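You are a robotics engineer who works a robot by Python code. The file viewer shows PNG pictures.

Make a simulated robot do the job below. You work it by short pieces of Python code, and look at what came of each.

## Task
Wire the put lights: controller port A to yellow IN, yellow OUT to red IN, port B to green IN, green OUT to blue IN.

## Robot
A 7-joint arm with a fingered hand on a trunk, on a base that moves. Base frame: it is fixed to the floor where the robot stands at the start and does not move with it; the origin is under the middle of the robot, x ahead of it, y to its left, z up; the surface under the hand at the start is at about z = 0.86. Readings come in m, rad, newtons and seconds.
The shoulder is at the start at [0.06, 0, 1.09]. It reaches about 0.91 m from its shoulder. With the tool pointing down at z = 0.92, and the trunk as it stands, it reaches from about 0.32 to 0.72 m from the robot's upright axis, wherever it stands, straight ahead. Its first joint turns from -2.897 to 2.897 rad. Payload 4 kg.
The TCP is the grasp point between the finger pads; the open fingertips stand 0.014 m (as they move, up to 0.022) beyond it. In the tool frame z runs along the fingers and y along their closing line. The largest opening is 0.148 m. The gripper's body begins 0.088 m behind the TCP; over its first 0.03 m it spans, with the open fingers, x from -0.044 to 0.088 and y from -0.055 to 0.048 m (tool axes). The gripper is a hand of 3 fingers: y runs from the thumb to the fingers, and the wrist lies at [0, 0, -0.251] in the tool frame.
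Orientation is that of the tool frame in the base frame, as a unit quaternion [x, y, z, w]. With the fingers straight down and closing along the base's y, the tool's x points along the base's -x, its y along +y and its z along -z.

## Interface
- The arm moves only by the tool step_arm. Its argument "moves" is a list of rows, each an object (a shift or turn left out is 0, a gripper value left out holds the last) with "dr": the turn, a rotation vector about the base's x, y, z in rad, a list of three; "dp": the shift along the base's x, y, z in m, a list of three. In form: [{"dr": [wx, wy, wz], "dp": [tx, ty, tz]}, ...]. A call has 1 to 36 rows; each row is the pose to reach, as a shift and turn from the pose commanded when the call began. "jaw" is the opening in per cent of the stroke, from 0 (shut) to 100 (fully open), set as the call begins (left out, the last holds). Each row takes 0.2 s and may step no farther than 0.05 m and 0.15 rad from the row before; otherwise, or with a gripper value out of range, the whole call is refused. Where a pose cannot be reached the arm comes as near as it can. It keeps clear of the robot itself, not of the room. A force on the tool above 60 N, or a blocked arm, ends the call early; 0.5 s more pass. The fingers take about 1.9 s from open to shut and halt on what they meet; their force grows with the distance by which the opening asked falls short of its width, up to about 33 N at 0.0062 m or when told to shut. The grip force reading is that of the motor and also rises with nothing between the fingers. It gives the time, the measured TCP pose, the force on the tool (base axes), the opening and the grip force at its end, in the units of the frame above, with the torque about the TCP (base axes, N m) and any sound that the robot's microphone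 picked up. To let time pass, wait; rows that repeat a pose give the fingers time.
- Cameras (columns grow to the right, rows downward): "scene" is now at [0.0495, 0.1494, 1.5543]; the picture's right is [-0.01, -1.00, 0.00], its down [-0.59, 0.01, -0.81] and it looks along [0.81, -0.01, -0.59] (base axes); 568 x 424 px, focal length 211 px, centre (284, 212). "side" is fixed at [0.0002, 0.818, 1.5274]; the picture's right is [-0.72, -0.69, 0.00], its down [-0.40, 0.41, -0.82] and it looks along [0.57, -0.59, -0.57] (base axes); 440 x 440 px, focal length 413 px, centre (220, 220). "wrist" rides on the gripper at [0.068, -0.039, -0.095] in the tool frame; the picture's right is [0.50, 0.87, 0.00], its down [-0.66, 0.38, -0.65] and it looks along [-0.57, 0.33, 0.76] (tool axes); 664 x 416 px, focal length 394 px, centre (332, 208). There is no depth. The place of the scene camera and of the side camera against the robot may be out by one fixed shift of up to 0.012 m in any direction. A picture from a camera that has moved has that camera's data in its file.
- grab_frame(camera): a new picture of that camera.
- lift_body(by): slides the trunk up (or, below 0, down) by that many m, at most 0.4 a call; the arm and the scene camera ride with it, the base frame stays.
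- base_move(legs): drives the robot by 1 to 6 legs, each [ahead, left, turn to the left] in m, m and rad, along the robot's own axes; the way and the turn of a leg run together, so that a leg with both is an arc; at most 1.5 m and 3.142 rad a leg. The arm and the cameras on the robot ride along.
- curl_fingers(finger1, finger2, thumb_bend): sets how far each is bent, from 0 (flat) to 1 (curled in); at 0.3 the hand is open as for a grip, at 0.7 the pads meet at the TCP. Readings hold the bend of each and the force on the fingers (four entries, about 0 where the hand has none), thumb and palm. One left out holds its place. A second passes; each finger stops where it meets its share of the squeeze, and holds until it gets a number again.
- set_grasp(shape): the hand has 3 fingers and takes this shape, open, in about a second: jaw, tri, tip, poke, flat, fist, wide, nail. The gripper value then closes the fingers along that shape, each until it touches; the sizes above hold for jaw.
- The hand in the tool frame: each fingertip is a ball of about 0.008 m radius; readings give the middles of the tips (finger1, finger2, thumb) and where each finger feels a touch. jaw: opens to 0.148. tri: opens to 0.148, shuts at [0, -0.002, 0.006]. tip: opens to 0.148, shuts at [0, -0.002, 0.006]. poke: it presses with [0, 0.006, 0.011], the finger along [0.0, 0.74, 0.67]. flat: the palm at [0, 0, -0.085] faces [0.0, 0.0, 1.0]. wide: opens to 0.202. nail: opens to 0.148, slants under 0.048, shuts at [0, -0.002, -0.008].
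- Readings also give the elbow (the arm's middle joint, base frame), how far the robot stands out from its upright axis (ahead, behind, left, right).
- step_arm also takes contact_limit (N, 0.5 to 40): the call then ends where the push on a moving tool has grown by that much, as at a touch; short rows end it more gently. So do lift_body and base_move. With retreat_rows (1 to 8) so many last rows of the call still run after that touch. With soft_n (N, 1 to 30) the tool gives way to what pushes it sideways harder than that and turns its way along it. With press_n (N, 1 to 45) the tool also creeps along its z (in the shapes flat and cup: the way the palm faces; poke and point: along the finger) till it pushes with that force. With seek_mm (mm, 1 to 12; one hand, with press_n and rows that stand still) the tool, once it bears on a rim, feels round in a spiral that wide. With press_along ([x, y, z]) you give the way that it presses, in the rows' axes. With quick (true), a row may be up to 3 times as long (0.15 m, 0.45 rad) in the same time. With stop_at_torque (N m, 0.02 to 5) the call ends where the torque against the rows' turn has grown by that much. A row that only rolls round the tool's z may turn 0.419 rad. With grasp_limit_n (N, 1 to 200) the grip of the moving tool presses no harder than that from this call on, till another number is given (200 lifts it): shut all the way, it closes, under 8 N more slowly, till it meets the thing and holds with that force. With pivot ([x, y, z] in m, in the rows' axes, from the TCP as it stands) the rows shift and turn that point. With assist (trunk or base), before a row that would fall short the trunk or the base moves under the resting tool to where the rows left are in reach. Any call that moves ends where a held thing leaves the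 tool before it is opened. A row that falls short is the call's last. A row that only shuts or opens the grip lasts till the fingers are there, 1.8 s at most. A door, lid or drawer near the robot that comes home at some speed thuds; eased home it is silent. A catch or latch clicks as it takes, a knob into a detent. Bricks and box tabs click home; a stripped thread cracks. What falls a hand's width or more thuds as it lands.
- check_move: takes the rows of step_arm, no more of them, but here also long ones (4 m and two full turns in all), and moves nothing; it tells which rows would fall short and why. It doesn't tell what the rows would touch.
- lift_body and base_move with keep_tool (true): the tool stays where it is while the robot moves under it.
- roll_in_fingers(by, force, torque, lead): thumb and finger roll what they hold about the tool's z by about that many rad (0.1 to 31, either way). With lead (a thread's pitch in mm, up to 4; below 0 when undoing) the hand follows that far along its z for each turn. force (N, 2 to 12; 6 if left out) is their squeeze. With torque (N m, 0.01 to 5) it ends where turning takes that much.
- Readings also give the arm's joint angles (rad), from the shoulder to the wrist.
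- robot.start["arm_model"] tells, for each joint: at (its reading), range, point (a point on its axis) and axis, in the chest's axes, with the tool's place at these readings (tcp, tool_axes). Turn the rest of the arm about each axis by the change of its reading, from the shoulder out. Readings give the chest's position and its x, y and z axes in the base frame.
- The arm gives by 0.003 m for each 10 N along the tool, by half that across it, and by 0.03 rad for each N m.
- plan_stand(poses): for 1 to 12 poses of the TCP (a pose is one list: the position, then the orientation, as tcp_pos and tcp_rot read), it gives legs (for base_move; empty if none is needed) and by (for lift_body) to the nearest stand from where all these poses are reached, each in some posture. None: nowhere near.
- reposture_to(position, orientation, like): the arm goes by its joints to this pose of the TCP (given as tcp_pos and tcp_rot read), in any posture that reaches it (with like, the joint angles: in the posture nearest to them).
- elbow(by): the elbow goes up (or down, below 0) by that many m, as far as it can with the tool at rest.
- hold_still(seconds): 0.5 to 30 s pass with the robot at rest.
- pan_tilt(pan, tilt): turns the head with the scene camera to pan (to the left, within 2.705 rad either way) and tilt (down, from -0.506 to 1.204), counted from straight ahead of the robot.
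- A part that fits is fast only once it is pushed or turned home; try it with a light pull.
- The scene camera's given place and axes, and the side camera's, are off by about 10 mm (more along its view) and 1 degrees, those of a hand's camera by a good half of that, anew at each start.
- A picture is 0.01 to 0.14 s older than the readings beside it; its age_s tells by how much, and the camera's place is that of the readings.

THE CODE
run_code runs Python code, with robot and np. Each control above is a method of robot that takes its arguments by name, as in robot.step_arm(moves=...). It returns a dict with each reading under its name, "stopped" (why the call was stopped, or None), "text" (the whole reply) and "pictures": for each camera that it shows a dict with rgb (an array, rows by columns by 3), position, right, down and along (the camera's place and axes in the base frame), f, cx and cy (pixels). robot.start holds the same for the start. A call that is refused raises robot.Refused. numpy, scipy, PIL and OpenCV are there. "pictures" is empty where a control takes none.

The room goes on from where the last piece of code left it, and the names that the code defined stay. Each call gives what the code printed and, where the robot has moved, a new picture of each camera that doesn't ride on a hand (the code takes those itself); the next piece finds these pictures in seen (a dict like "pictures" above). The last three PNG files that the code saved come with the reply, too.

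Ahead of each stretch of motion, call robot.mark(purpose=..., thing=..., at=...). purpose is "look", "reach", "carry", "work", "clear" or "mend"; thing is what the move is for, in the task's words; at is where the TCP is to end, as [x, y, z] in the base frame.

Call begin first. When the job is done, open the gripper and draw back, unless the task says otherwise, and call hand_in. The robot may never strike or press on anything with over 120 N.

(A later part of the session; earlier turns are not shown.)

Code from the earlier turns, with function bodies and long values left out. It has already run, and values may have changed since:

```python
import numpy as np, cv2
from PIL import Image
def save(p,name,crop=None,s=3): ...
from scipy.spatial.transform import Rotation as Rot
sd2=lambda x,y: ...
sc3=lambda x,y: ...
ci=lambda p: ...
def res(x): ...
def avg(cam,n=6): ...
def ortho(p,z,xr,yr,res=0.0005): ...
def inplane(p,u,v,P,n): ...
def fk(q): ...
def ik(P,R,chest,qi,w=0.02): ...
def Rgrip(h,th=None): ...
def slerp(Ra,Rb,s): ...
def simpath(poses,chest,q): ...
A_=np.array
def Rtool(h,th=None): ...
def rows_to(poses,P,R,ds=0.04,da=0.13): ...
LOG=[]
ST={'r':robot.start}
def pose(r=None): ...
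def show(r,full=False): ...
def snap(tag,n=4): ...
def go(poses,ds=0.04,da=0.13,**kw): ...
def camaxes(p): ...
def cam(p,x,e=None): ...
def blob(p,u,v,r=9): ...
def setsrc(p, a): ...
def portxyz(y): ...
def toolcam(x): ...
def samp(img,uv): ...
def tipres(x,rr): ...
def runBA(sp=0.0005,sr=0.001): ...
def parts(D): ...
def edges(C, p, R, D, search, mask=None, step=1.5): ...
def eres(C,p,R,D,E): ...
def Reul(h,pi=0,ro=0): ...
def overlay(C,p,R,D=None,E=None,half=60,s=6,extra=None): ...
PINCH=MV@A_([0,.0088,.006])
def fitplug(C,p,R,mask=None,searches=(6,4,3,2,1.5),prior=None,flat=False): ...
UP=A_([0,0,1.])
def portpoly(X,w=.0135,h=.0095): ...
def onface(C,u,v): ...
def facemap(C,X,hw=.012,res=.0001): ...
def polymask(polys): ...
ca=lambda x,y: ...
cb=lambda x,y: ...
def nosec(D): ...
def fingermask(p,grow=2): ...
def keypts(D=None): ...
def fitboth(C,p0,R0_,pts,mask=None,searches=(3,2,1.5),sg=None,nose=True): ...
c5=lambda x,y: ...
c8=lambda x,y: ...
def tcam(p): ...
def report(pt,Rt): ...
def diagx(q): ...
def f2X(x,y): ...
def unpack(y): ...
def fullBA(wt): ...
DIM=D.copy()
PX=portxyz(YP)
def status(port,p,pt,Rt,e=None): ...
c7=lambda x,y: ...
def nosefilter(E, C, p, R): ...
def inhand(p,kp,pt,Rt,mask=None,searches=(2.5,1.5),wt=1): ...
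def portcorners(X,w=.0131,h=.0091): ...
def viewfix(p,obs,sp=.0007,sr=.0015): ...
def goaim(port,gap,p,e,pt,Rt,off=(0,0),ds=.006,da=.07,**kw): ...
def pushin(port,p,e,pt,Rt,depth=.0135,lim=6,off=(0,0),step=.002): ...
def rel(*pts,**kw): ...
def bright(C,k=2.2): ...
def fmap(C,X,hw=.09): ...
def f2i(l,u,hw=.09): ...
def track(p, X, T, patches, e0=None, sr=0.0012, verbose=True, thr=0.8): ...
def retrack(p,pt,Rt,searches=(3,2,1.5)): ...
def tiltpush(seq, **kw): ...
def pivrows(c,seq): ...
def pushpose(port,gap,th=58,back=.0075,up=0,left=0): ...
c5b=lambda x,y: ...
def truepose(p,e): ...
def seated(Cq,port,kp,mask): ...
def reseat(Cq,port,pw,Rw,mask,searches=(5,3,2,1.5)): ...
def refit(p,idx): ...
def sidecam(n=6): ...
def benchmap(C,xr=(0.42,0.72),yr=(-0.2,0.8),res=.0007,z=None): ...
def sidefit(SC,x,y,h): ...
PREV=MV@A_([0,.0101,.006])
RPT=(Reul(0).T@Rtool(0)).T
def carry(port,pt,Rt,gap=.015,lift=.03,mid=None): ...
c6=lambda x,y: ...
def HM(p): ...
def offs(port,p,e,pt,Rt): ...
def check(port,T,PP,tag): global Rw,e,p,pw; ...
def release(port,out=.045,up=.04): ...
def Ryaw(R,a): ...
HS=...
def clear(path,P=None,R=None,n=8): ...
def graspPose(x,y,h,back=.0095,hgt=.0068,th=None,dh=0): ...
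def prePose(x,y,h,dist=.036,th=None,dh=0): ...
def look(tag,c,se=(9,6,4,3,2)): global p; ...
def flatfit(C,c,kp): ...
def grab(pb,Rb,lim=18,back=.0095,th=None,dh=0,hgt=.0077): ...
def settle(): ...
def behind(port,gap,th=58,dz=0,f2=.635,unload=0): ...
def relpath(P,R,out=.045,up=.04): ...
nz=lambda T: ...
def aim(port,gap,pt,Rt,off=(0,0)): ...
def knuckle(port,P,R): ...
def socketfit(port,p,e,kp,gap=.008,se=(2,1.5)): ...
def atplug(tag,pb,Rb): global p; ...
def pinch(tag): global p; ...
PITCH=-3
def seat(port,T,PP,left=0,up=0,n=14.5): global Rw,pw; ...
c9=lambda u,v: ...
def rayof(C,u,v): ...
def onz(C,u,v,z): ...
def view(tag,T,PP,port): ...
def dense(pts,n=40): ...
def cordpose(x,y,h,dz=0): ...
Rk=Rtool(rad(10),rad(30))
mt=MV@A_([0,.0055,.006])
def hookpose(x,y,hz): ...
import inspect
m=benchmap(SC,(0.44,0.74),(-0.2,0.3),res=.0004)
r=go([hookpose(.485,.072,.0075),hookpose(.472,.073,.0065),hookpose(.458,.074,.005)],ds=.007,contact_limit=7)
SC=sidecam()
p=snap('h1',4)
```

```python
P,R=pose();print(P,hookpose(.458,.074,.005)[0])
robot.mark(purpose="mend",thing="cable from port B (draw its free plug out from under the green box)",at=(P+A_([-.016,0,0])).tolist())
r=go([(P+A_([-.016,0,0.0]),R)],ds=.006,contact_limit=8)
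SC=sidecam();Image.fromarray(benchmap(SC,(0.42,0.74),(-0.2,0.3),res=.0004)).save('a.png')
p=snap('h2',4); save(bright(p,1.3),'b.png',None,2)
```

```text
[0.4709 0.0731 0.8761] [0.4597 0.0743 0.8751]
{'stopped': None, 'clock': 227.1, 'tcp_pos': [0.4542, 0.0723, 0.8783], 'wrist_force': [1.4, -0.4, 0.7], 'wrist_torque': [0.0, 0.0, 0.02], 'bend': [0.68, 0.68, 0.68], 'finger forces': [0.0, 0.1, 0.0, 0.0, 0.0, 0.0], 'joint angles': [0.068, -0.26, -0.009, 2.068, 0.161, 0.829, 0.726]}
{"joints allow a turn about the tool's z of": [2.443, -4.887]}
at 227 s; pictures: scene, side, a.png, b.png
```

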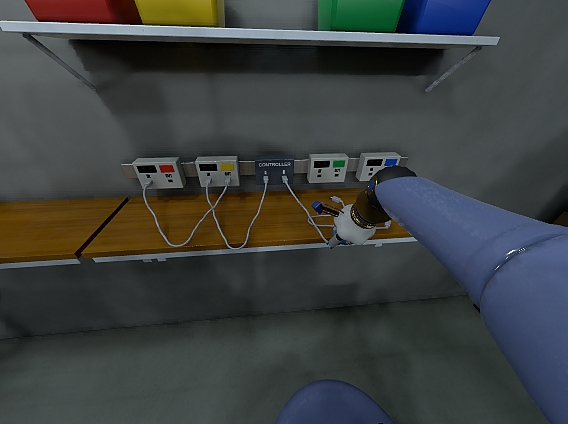

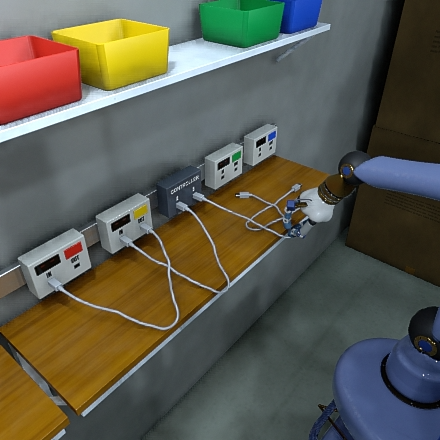

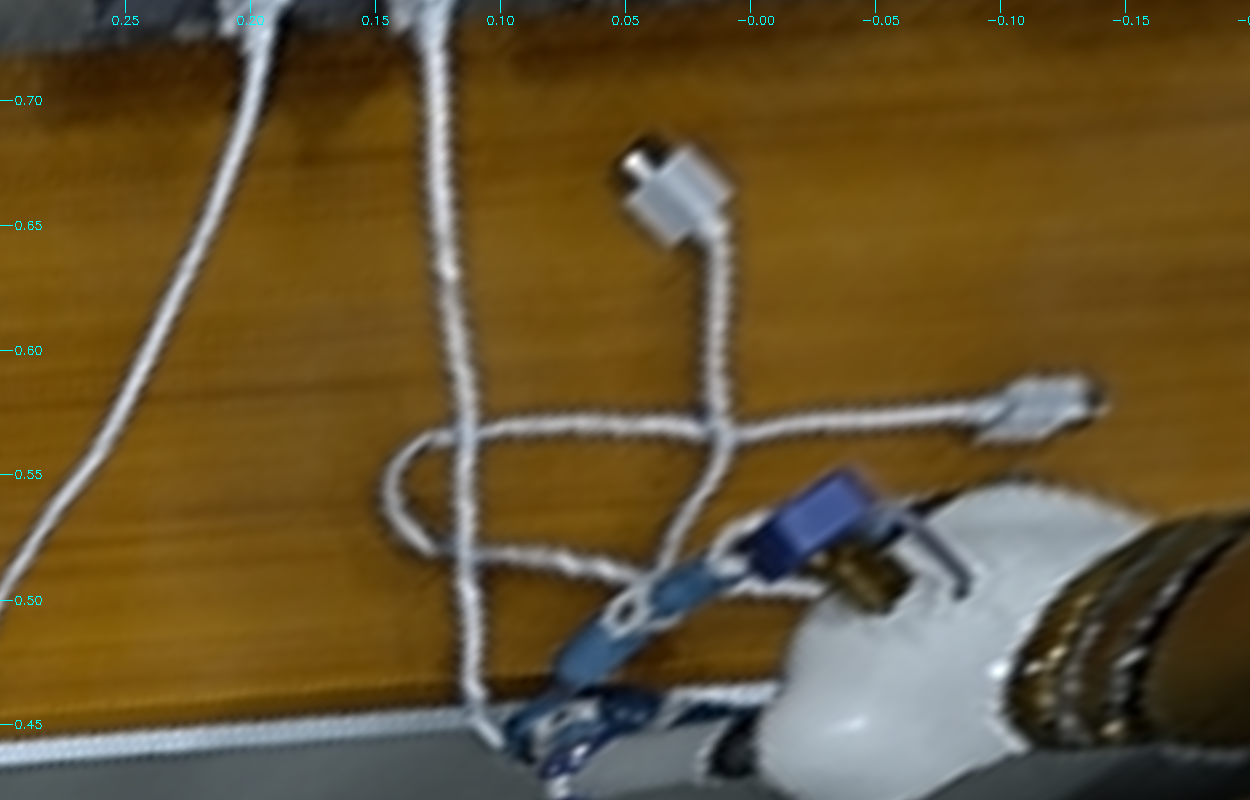

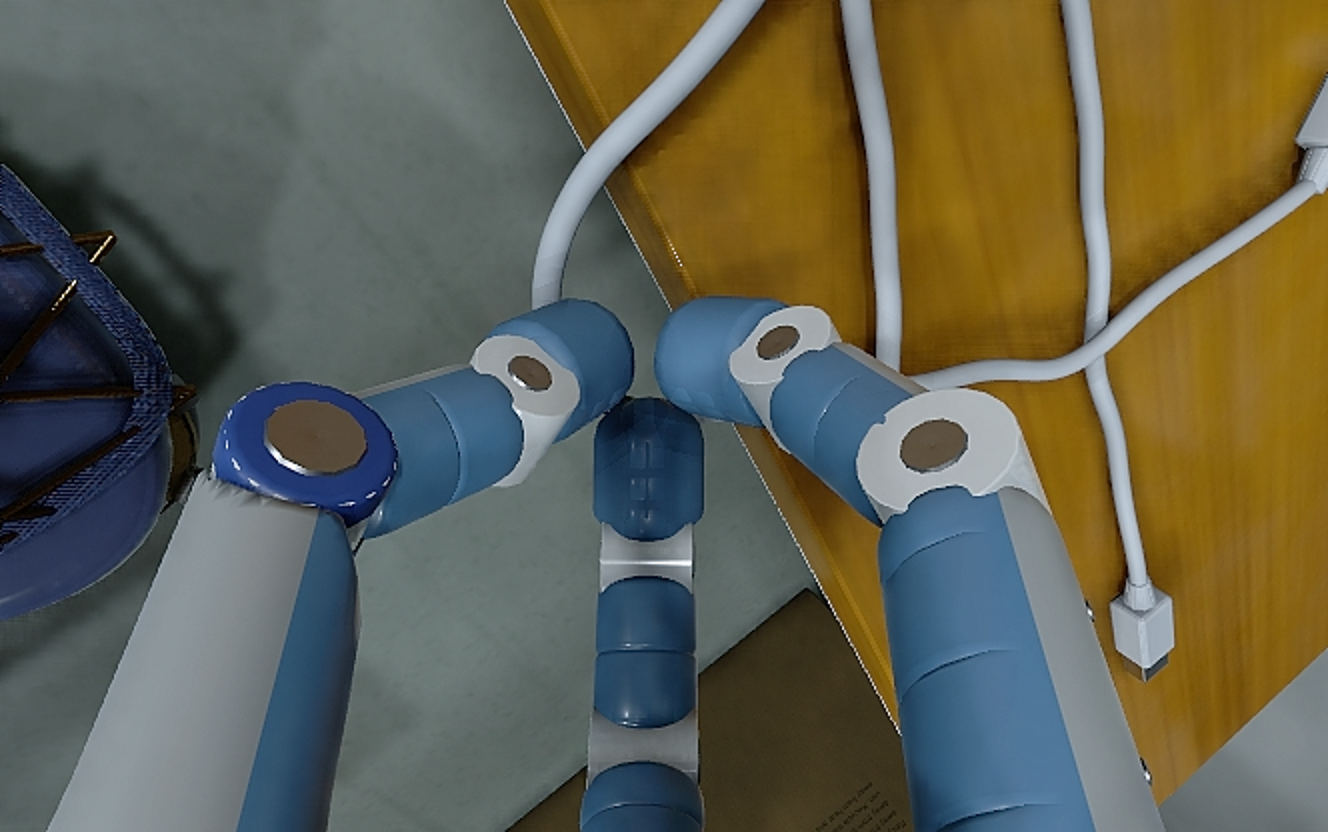

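```python
a=sidefit(SC,.663,.033,np.radians(48));print(a[0],np.degrees(Rot.from_matrix(a[1]).as_euler('ZYX')),a[3])
c3=(a[0][0],a[0][1],np.arctan2(a[1][1,0],a[1][0,0]))
for dh in (0,-10,-20):
    print(dh);clear([prePose(*c3,dh=np.radians(dh)),graspPose(*c3,back=.0085,hgt=.0073,dh=np.radians(dh))])
print(HS)
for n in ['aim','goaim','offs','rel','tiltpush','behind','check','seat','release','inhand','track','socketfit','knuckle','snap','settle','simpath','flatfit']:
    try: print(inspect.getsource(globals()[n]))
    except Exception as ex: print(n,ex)
print(PX,PITCH,DIM,PINCH,RPT,PREV)
```

```text
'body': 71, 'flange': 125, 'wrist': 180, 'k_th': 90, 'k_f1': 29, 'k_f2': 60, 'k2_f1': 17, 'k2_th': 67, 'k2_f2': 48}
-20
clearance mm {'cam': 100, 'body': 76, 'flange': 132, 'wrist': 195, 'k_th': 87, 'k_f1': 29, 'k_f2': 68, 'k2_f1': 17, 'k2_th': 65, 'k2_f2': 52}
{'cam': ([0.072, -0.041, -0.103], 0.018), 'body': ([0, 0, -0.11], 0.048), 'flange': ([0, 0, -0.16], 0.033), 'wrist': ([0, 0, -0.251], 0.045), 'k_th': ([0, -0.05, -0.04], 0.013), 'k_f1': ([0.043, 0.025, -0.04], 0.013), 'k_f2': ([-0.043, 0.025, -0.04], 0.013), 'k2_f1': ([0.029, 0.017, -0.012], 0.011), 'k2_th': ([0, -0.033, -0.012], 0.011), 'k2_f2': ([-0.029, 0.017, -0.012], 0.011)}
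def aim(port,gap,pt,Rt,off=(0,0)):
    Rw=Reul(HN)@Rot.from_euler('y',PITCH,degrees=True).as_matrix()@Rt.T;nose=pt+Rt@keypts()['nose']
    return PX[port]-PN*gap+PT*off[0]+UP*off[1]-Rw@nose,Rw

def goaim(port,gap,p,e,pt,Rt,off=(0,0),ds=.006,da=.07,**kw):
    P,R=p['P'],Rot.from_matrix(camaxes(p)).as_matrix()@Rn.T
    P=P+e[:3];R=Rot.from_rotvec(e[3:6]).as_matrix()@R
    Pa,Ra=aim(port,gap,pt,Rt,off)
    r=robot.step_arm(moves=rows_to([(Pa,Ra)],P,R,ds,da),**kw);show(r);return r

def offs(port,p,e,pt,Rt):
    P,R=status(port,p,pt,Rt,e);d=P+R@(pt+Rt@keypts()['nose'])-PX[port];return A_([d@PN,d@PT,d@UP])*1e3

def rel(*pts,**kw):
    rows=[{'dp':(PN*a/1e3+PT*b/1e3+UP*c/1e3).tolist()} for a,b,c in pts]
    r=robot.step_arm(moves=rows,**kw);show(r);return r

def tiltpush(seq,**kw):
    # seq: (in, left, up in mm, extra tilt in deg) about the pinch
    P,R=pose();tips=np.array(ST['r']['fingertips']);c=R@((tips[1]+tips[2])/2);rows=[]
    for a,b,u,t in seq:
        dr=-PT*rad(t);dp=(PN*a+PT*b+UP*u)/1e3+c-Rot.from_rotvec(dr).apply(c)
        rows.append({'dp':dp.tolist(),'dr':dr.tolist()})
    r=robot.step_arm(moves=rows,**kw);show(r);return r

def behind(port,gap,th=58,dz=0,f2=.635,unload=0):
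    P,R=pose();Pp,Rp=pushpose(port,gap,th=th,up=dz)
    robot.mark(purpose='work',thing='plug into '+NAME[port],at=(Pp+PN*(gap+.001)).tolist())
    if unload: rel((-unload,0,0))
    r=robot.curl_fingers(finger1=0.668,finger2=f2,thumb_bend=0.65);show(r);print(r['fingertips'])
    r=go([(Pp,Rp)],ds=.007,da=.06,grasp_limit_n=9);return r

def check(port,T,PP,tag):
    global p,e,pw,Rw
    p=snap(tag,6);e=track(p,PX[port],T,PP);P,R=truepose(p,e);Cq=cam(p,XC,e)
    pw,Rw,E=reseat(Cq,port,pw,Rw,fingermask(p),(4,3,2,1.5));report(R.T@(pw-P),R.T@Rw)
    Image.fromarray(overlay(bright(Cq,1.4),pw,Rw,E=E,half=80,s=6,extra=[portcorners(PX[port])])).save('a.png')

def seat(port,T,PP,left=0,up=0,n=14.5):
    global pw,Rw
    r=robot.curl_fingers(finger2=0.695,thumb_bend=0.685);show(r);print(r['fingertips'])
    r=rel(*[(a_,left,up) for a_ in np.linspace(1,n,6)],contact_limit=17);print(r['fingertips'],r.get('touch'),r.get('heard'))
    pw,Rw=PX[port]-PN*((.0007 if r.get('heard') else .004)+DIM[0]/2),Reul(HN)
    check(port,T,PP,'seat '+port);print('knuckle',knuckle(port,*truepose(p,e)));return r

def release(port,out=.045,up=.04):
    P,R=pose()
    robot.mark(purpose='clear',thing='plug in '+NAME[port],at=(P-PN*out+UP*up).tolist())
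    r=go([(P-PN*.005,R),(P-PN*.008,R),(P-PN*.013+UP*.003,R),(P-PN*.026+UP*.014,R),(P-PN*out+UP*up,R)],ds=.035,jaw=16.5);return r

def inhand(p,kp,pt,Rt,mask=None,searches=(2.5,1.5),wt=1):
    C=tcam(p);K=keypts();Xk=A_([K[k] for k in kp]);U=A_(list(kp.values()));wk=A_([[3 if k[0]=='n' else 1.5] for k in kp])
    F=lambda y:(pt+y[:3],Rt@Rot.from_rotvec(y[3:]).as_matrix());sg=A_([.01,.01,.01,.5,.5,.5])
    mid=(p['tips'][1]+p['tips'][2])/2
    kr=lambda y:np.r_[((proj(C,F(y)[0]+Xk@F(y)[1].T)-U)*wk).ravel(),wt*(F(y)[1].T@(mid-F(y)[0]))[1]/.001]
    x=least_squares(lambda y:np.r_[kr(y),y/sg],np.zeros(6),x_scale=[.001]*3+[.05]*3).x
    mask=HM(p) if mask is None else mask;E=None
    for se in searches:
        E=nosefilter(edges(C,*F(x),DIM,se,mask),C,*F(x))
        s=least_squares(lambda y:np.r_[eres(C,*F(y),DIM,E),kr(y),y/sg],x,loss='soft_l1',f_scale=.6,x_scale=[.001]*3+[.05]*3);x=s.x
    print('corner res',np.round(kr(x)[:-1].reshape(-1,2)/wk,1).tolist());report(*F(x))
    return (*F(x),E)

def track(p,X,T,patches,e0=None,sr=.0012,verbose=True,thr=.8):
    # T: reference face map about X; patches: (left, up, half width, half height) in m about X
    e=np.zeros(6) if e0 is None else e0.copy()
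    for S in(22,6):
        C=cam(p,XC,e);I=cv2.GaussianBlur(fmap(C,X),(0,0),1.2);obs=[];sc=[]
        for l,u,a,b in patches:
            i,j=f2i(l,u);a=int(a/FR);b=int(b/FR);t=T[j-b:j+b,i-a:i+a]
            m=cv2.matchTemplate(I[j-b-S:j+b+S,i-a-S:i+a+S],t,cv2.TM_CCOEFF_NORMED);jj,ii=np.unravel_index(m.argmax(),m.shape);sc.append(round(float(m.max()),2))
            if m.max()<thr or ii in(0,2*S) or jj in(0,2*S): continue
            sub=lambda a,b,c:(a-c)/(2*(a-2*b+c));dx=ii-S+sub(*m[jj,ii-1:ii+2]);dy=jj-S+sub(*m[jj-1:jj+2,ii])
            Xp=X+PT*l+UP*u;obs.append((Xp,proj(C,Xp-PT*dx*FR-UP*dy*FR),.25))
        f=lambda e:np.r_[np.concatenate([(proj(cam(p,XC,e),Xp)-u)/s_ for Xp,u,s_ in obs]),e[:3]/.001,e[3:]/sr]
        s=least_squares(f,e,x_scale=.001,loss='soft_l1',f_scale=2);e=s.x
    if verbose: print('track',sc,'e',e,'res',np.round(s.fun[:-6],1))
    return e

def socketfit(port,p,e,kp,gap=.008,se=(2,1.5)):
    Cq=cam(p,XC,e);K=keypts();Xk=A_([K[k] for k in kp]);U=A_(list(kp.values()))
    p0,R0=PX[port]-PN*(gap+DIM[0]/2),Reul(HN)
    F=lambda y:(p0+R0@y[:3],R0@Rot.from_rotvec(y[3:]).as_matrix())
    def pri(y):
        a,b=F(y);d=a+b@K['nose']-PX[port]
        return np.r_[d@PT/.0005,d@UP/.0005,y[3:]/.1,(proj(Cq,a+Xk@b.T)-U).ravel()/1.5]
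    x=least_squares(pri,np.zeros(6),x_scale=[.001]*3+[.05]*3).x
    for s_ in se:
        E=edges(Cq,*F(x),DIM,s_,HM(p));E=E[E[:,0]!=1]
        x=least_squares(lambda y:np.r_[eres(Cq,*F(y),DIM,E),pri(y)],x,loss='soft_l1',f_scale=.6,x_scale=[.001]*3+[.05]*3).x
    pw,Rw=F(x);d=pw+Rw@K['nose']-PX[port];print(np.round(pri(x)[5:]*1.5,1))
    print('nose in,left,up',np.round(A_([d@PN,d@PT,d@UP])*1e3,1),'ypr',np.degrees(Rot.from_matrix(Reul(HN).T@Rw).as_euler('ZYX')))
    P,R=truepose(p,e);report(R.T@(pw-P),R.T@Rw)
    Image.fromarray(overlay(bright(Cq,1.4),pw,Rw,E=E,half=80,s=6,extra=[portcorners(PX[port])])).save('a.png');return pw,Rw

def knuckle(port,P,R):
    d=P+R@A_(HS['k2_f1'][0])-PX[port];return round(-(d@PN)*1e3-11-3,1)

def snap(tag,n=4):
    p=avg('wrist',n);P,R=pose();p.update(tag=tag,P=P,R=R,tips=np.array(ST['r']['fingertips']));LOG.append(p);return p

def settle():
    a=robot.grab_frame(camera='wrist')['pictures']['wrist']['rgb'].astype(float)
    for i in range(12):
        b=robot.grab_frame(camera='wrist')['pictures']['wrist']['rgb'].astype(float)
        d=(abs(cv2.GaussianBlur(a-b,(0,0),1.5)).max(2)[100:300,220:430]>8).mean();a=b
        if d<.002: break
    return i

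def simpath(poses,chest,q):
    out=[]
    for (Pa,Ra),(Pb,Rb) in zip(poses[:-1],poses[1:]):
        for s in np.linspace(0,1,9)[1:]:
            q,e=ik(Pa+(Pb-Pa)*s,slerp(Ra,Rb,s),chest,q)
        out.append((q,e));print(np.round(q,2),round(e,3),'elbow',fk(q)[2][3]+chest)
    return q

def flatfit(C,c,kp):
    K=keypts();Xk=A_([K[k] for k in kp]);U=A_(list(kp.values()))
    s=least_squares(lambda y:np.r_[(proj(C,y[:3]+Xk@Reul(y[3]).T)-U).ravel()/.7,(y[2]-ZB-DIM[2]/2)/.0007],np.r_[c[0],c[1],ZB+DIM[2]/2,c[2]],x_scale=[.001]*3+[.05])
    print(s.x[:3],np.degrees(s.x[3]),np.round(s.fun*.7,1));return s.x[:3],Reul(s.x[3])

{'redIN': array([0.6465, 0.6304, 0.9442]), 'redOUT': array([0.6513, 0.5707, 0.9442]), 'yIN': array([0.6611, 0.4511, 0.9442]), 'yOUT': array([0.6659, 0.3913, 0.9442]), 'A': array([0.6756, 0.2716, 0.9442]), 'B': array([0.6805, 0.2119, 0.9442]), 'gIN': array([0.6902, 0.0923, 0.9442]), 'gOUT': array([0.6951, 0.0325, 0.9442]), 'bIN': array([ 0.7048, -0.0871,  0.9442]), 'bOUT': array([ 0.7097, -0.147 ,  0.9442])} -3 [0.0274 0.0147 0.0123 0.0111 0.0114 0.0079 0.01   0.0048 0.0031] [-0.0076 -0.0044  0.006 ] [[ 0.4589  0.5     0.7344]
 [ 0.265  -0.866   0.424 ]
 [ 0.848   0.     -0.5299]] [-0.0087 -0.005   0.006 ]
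at 227 s; pictures: none, as the robot has not moved
```

```python
print(c3,np.degrees(c3[2]))
Pp,Rp=prePose(*c3);P,R=pose()
path=[(P+A_([.006,0,.012]),R),(P+A_([.02,0,.035]),R),((P+Pp)/2+UP*.035,slerp(R,Rp,.55)),(Pp,Rp)]
print(robot.check_move(moves=rows_to(path,P,R,.03,.12))['text'][:300])
robot.mark(purpose="reach",thing="free plug of the cable from port B",at=graspPose(*c3)[0].tolist())
r=go(path[:2],ds=.02)
r=go(path[2:],ds=.03,da=.12,jaw=16.5)
SC=sidecam();Image.fromarray(benchmap(SC,(0.42,0.74),(-0.2,0.3),res=.0004)).save('c.png')
pb,Rb=look('c3a pre',c3)
```

```text
(np.float64(0.6642083956038658), np.float64(0.03162577913142811), np.float64(0.7236427196381411)) 41.46167371063418
every row is in reach
fingertips at the last pose, as now bent (base frame): [[0.646, 0.017, 0.91], [0.647, 0.004, 0.896], [0.634, 0.018, 0.896]]
{'stopped': None, 'clock': 228.1, 'tcp_pos': [0.474, 0.073, 0.9122], 'wrist_force': [0.8, 0.1, -0.5], 'wrist_torque': [-0.02, 0.01, 0.01], 'bend': [0.68, 0.68, 0.68], 'finger forces': [0.1, 0.0, 0.0, 0.0, 0.0, 0.0], 'joint angles': [0.072, -0.206, 0.002, 1.913, 0.145, 0.932, 0.754]}
{"joints allow a turn about the tool's z of": [2.443, -4.887]}
{'stopped': None, 'clock': 230.8, 'tcp_pos': [0.6382, 0.0094, 0.9066], 'wrist_force': [-0.1, -0.1, -0.2], 'wrist_torque': [0.0, 0.02, -0.01], 'bend': [0.63, 0.64, 0.63], 'finger forces': [0.0, 0.0, 0.0, 0.0, 0.1, 0.1], 'joint angles': [0.22, 0.351, -0.305, 1.553, 1.199, 1.147, -0.648]}
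{"joints allow a turn about the tool's z of": [3.665, -2.269]}
[0.6624 0.0286 0.8684] [48.7976 -1.6168 -0.1167] 0.19674002203060253
at 231 s; pictures: scene, side, c.png, a.png, b.png
```

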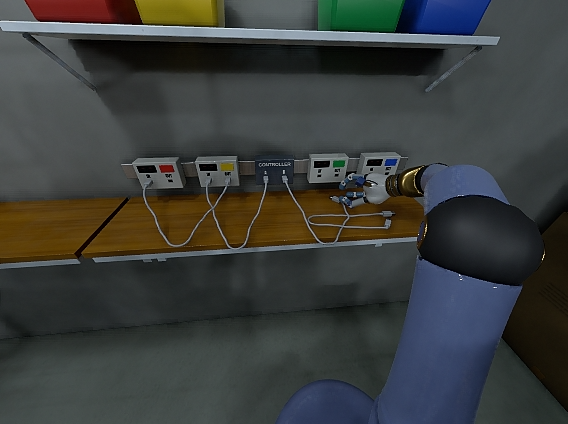

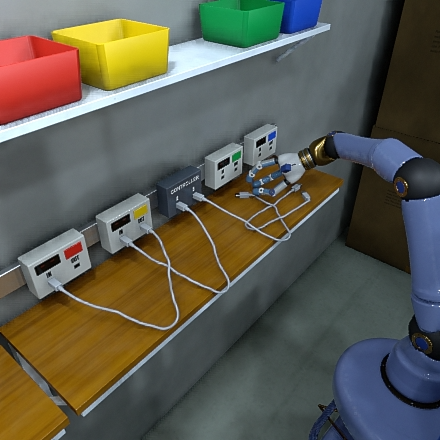

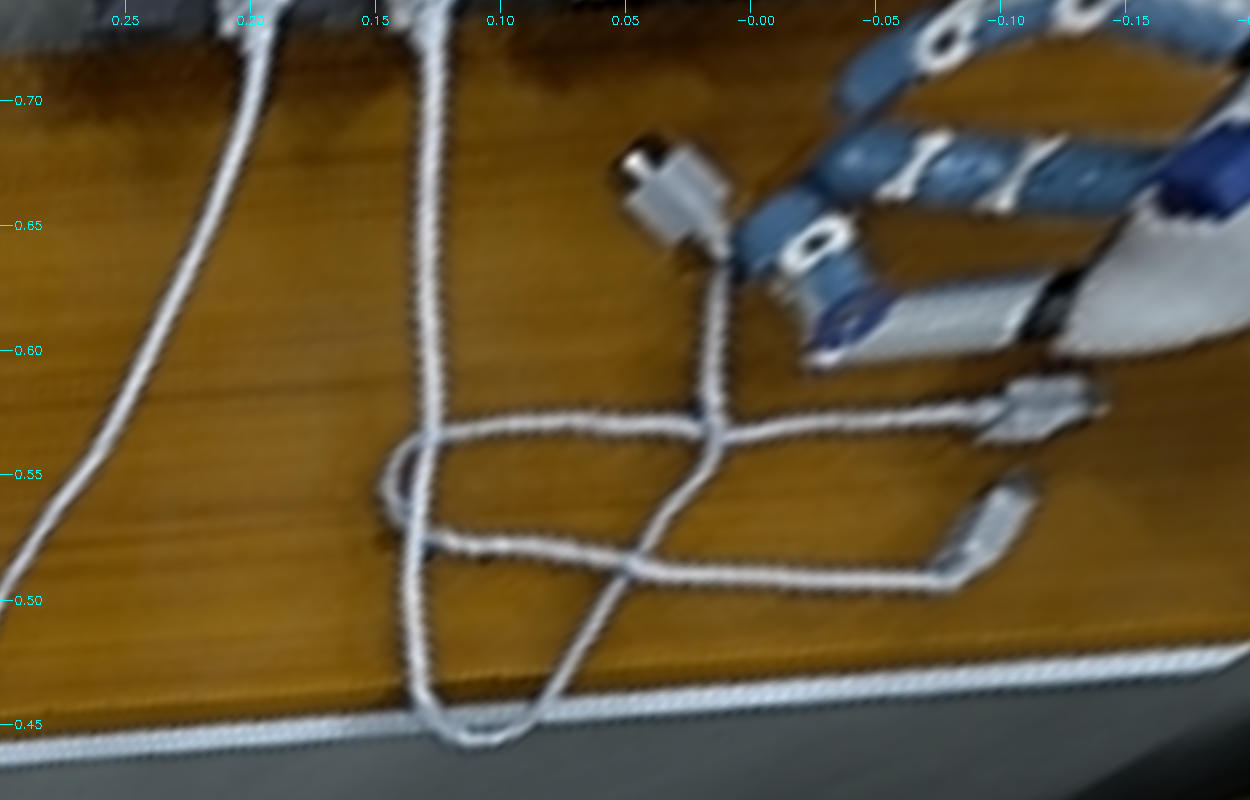

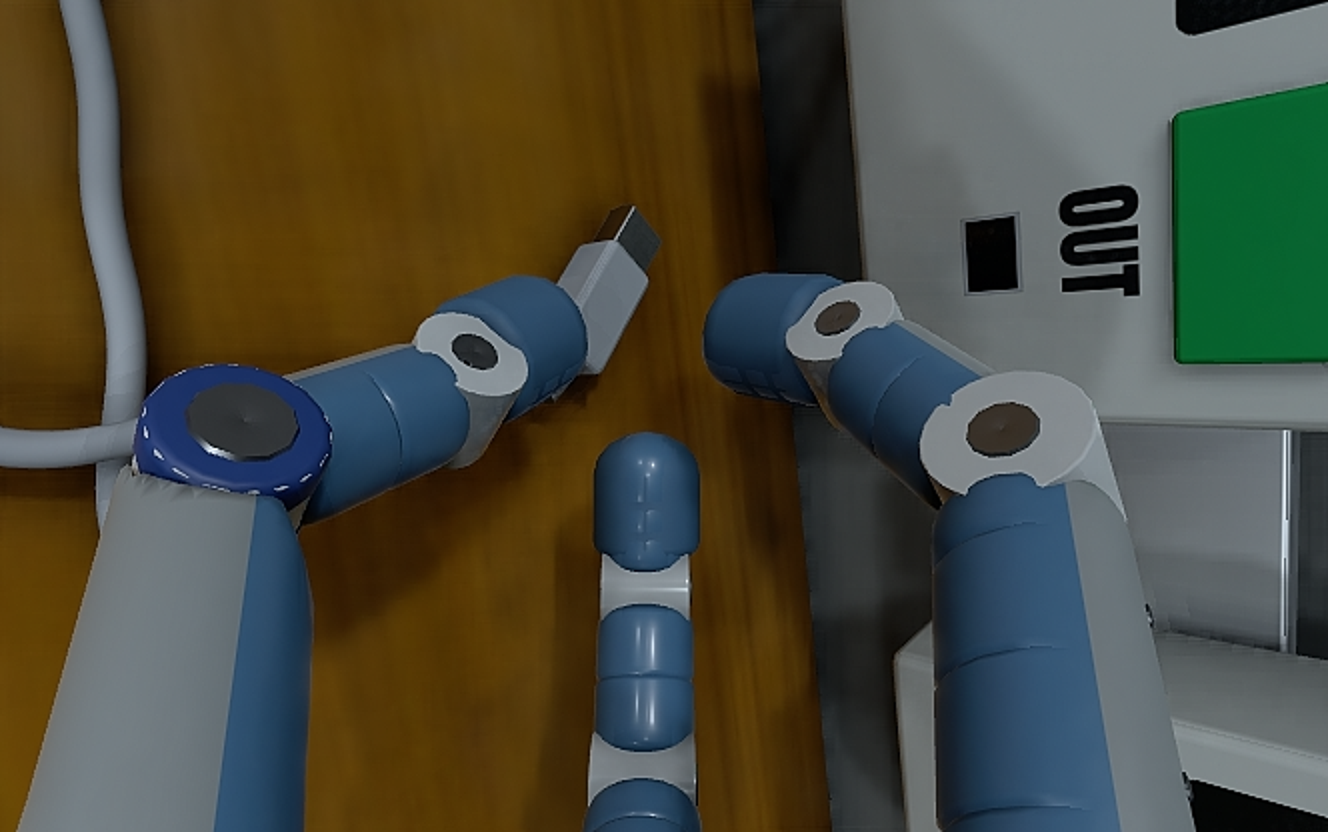

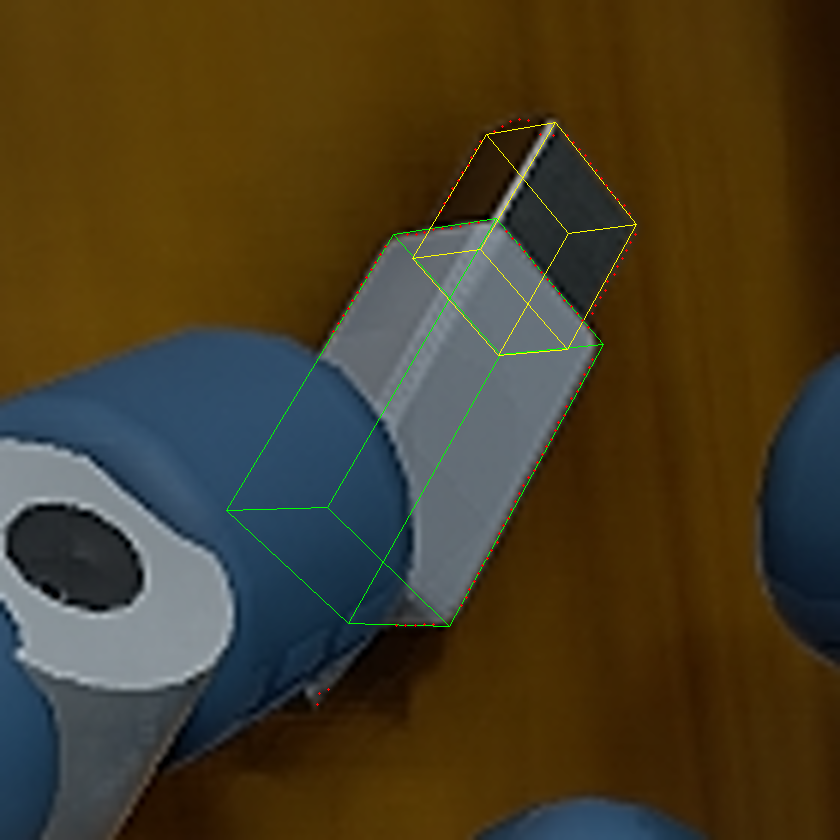

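```python
clear([graspPose(pb[0],pb[1],np.radians(48.8),back=.0085,hgt=.0073)]*2)
r=grab(pb,Rb,lim=18,back=.0085,hgt=.0073)
pb,Rb,T_=atplug('c3a at',pb,Rb)
```

```text
clearance mm {'cam': 115, 'body': 57, 'flange': 101, 'wrist': 144, 'k_th': 94, 'k_f1': 29, 'k_f2': 44, 'k2_f1': 20, 'k2_th': 72, 'k2_f2': 43}
{'stopped': None, 'clock': 232.6, 'tcp_pos': [0.6574, 0.0229, 0.8806], 'wrist_force': [-0.5, 0.4, 1.0], 'wrist_torque': [0.04, 0.01, -0.04], 'bend': [0.63, 0.64, 0.63], 'finger forces': [0.1, 0.4, 0.1, 0.0, 1.5, 0.0], 'joint angles': [0.248, 0.482, -0.267, 1.436, 1.211, 1.243, -0.712]}
{'touch': [None, [-0.0255, 0.0088, 0.0111], [-0.0051, -0.0212, 0.0148]], "joints allow a turn about the tool's z of": [3.665, -2.269]}
[0.6569 0.0224 0.8812]
[ 0.0096 -0.0007  0.0256]
[-0.0076 -0.017   0.0016]
[-0.0073  0.0177  0.0009]
[0.6629 0.0279 0.8682] [49.1196 -1.6632 -0.0749] 0.23711433989737496
[[9.8, 0.2, 25.8], [-7.5, -16.1, 1.8], [-7.0, 18.6, 1.1]] TCP z 0.8806 [None, [-0.0255, 0.0088, 0.0111], [-0.0051, -0.0212, 0.0148]]
at 233 s; pictures: scene, side, a.png
```

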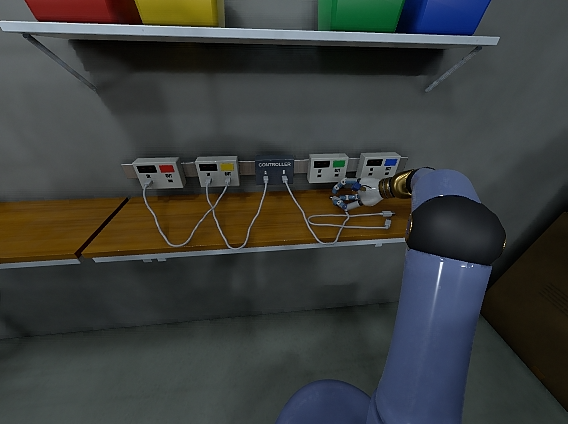

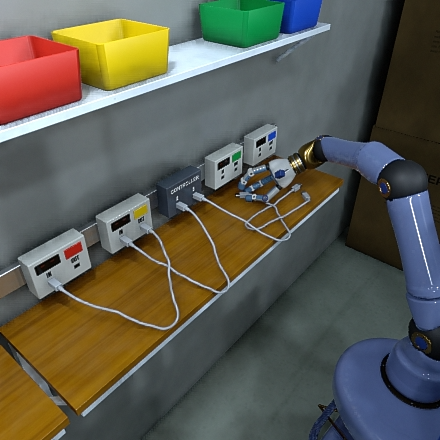

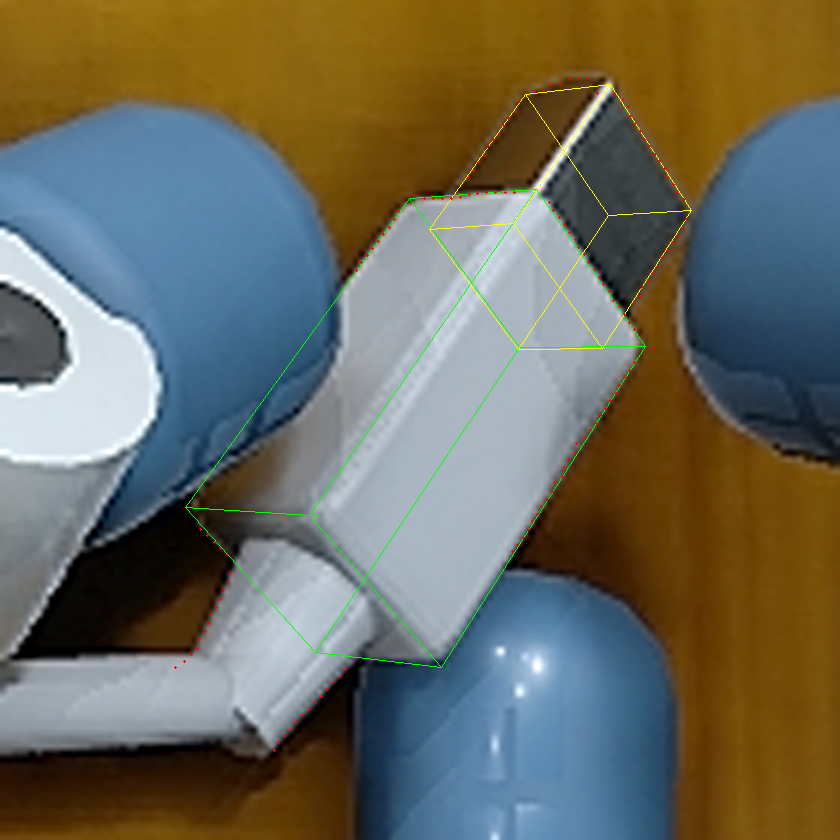

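```python
r=robot.curl_fingers(finger1=0.70,finger2=0.727,thumb_bend=0.677);show(r);print(r['fingertips'])
settle();p=snap('c3a pinch',6);save(bright(p,1.2),'b.png',(255,70,415,265),6)
```

```text
{'stopped': None, 'clock': 233.7, 'tcp_pos': [0.6575, 0.0222, 0.8804], 'wrist_force': [0.2, 0.0, 0.8], 'wrist_torque': [0.02, 0.01, 0.03], 'bend': [0.7, 0.66, 0.68], 'finger forces': [0.0, 4.2, 0.0, 0.1, 5.1, 0.0], 'joint angles': [0.248, 0.482, -0.267, 1.436, 1.21, 1.241, -0.712]}
{'mean force': [0.08, -0.22, 1.33], 'touch': [None, [-0.0088, 0.0035, 0.0074], [-0.0031, -0.0113, 0.0083]]}
[[0.0085, 0.0044, 0.0058], [-0.0124, 0.0095, 0.0077], [0.0004, -0.0151, 0.0068]]
at 234 s; pictures: scene, side, b.png
```

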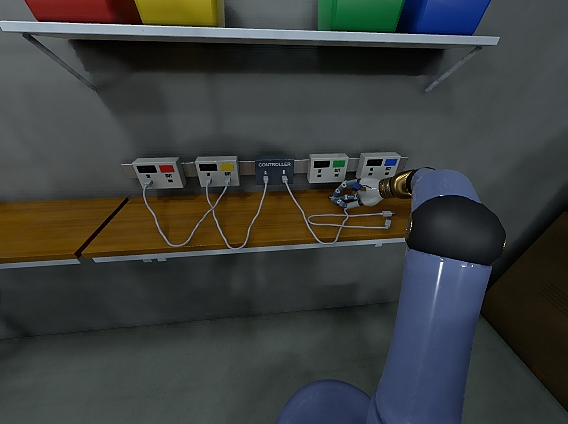

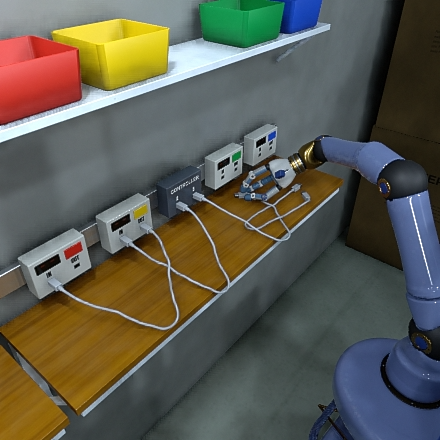

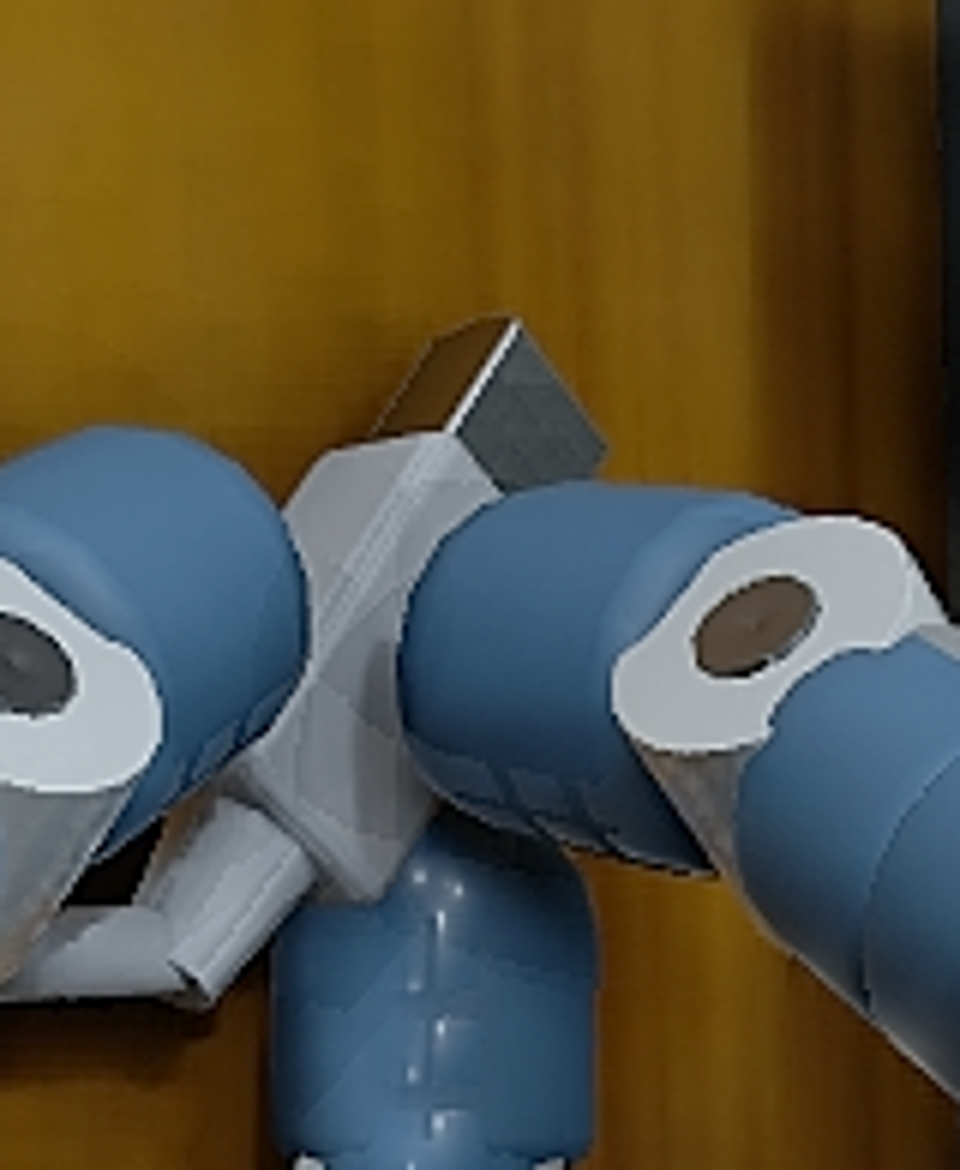

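```python
r=robot.curl_fingers(thumb_bend=0.683);show(r);print(r['fingertips'])
settle();p=snap('c3a firm',6);save(bright(p,1.2),'b.png',(255,70,415,265),6)
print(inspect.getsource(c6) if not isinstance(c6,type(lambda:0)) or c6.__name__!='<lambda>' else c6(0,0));print(keypts())
```

```text
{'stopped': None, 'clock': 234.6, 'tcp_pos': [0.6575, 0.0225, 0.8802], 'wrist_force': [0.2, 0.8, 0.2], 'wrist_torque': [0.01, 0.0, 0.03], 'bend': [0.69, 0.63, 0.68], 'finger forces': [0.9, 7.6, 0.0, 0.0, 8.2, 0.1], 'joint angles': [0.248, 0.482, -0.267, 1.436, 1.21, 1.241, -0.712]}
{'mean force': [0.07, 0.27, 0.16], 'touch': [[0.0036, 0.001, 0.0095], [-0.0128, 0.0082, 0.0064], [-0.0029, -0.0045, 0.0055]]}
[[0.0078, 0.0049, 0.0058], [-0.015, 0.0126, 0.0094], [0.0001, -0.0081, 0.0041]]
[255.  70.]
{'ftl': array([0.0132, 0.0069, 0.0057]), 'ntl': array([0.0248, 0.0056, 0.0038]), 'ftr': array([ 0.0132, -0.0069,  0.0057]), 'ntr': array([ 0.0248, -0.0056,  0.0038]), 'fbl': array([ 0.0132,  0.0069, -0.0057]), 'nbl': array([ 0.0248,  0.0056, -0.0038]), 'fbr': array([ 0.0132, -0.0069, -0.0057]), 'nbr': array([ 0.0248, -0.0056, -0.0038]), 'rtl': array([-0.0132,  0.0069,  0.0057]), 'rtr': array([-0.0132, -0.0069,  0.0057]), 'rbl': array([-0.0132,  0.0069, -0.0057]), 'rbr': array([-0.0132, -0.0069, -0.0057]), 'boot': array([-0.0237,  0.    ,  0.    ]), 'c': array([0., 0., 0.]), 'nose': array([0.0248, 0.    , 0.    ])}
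at 235 s; pictures: scene, side, b.png
```

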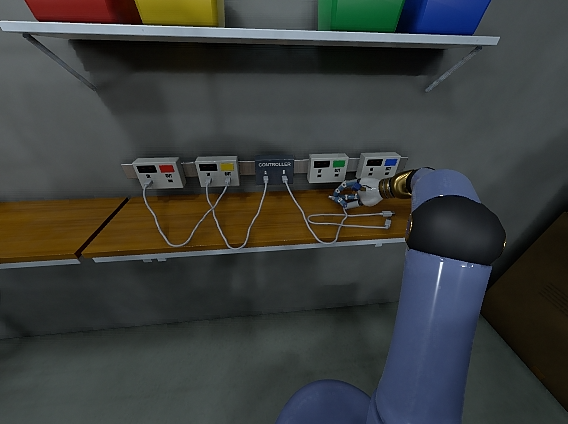

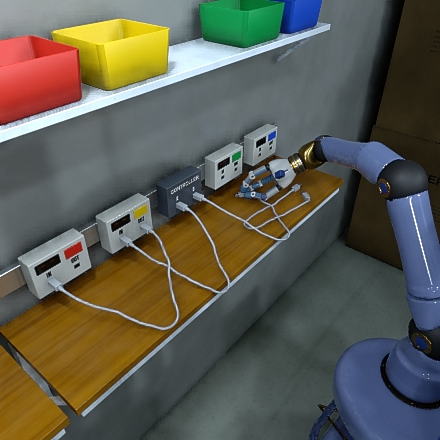

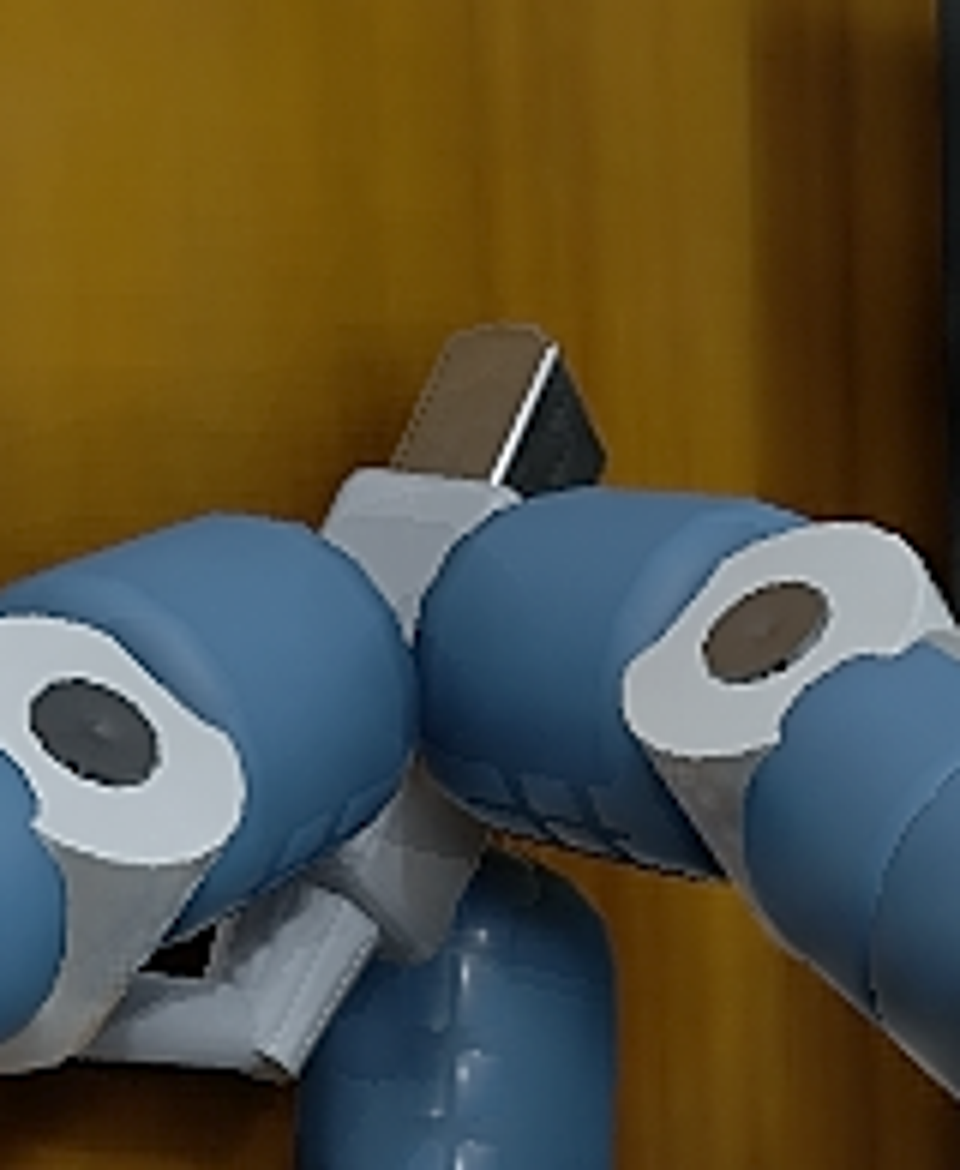

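```python
for q_ in LOG[-45:]: print(q_['tag'],np.round(q_['tips']*1e3,1).tolist())
kp={'ntl':c6(556,343),'nbl':c6(452,336),'ntr':c6(607,455),'ftl':c6(505,488),'fbl':c6(352,470),'rtr':c6(428,958),'boot':c6(255,1040)}
pt,Rt,E=inhand(p,kp,PINCH+RPT@A_([.008,0,0]),RPT,wt=6)
Image.fromarray(overlay(bright(tcam(p),1.2),pt,Rt,E=E,half=80,s=6)).save('a.png')
```

```text
near yOUT [[6.1, 3.7, 5.7], [-11.2, 7.0, 7.6], [-0.1, -17.3, 9.3]]
in yOUT [[6.1, 3.7, 5.7], [-11.6, 6.8, 7.1], [-0.1, -17.3, 9.3]]
in yOUT2 [[6.1, 3.7, 5.7], [-10.9, 5.2, 7.7], [-0.1, -15.4, 9.2]]
in yOUT3 [[6.1, 3.7, 5.7], [-10.9, 5.2, 7.7], [-0.1, -15.4, 9.2]]
firm yOUT [[6.1, 3.7, 5.7], [-7.8, 7.4, 5.4], [-0.1, -16.8, 9.7]]
in yOUT4 [[6.1, 3.7, 5.7], [-7.9, 6.5, 5.4], [-0.1, -16.8, 9.7]]
behind yOUT [[13.1, 7.0, 5.5], [-18.4, 11.0, 6.5], [0.6, -18.4, 5.9]]
seat yOUT [[13.1, 7.0, 5.5], [-11.1, 6.8, 6.8], [0.3, -10.4, 6.7]]
left yOUT [[18.2, 10.3, 5.1], [-17.7, 10.6, 6.1], [-0.1, -20.2, 5.1]]
pass A [[18.2, 10.3, 5.1], [-17.7, 10.6, 6.1], [-0.1, -20.2, 5.1]]
behind A [[18.2, 10.3, 5.1], [-17.7, 10.6, 6.1], [-0.1, -20.2, 5.1]]
seat A3 [[13.2, 7.9, 6.5], [-9.6, 6.2, 6.8], [0.1, -10.5, 6.8]]
left A2 [[16.8, 10.1, 6.0], [-18.6, 10.5, 5.9], [0.0, -20.3, 6.4]]
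base2 [[16.8, 10.1, 6.0], [-18.6, 10.5, 5.9], [0.0, -20.3, 6.4]]
pre c3b [[16.8, 10.1, 6.0], [-18.6, 10.5, 5.9], [0.0, -20.3, 6.4]]
at c3b [[16.8, 10.1, 6.0], [-18.6, 10.5, 5.9], [0.0, -20.3, 6.4]]
shut c3b [[7.1, 4.1, 5.9], [-11.5, 9.5, 8.1], [-0.1, -13.2, 3.9]]
firm c3b [[7.1, 4.1, 5.9], [-12.5, 12.1, 7.8], [-0.3, -9.8, 7.5]]
pre B [[7.1, 4.1, 5.9], [-14.1, 12.8, 8.2], [-0.3, -9.8, 7.5]]
near B [[7.1, 4.1, 5.9], [-14.1, 12.8, 8.2], [-0.3, -9.8, 7.5]]
in B [[7.1, 4.1, 5.9], [-14.1, 12.8, 8.2], [-0.1, -8.5, 6.6]]
in B2 [[7.1, 4.1, 5.9], [-14.5, 11.8, 9.1], [-0.1, -8.5, 6.6]]
in B3 [[7.1, 4.1, 5.9], [-14.6, 12.5, 9.0], [0.4, -9.3, 6.0]]
behind B [[13.2, 6.9, 6.5], [-19.6, 12.2, 6.0], [-0.3, -17.5, 6.0]]
seat B [[13.2, 6.9, 6.5], [-10.2, 5.7, 6.9], [0.1, -14.1, 4.8]]
left B [[16.5, 10.3, 5.8], [-18.2, 10.0, 5.3], [-0.3, -19.8, 6.0]]
flat f1 [[35.8, 21.3, 10.0], [-15.0, 8.7, 5.7], [-0.1, -16.8, 6.2]]
hover cord [[90.8, 53.5, -8.9], [-15.0, 8.7, 5.7], [-0.1, -16.8, 6.2]]
at cord [[96.8, 54.8, -13.1], [-15.0, 8.7, 5.7], [-0.1, -16.8, 6.2]]
shut cord [[96.8, 54.8, -13.1], [-5.3, 2.4, 4.3], [0.2, -10.5, 6.7]]
at cord2 [[96.8, 54.8, -13.1], [-11.7, 8.3, 5.7], [0.0, -9.3, 5.7]]
shut cord2 [[96.8, 54.8, -13.1], [-8.1, 5.9, 6.8], [0.1, -8.2, 6.3]]
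drag1 [[96.8, 54.8, -13.1], [-7.2, 4.7, 8.0], [0.0, -8.7, 6.7]]
drag2 [[96.8, 54.8, -13.1], [-8.6, 7.0, 6.7], [0.0, -4.7, 6.8]]
drag3 [[96.8, 54.8, -13.1], [-7.7, 6.0, 7.8], [-0.2, -6.9, 5.6]]
drag4 [[96.8, 54.8, -13.1], [-7.1, 4.9, 5.5], [0.1, -5.7, 5.3]]
hover c3a [[15.1, 8.6, 3.0], [-9.4, 4.3, 1.9], [-0.1, -12.0, 2.7]]
hook0 [[10.2, 4.9, 6.1], [-9.2, 6.3, 5.2], [0.3, -10.7, 5.7]]
h0 [[10.2, 4.9, 6.1], [-9.2, 6.3, 5.2], [0.3, -10.7, 5.7]]
h1 [[10.2, 4.9, 6.1], [-10.2, 4.5, 5.4], [0.2, -13.0, 6.2]]
h2 [[10.2, 4.9, 6.1], [-9.7, 6.2, 6.0], [-0.3, -10.4, 5.7]]
c3a pre [[17.3, 10.6, 6.8], [-16.4, 10.2, 5.6], [0.4, -20.2, 6.3]]
c3a at [[17.3, 10.6, 6.8], [-16.4, 10.2, 5.6], [0.4, -20.2, 6.3]]
c3a pinch [[8.5, 4.4, 5.8], [-12.4, 9.5, 7.7], [0.4, -15.1, 6.8]]
c3a firm [[7.8, 4.9, 5.8], [-15.0, 12.6, 9.4], [0.1, -8.1, 4.1]]
corner res [[-0.5, 0.7], [-0.2, 0.3], [0.1, -0.7], [0.1, -0.2], [0.0, -0.4], [0.2, 0.4], [-2.4, 1.4]]
plug in V [0.0032 0.0032 0.015 ] yaw,pitch,roll deg [11.3088 -0.9701 15.6515] nose V [-0.0016 -0.0101  0.0354]
  tip in plug frame [-0.0004  0.0071  0.014 ]
  tip in plug frame [-0.0095 -0.013   0.0038]
  tip in plug frame [-0.0074  0.013   0.0018]
  touch [-0.0001  0.0065  0.0072]
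  touch [-0.0111 -0.0075  0.0037]
  touch [-0.0076  0.0081  0.0017]
at 235 s; pictures: a.png
```

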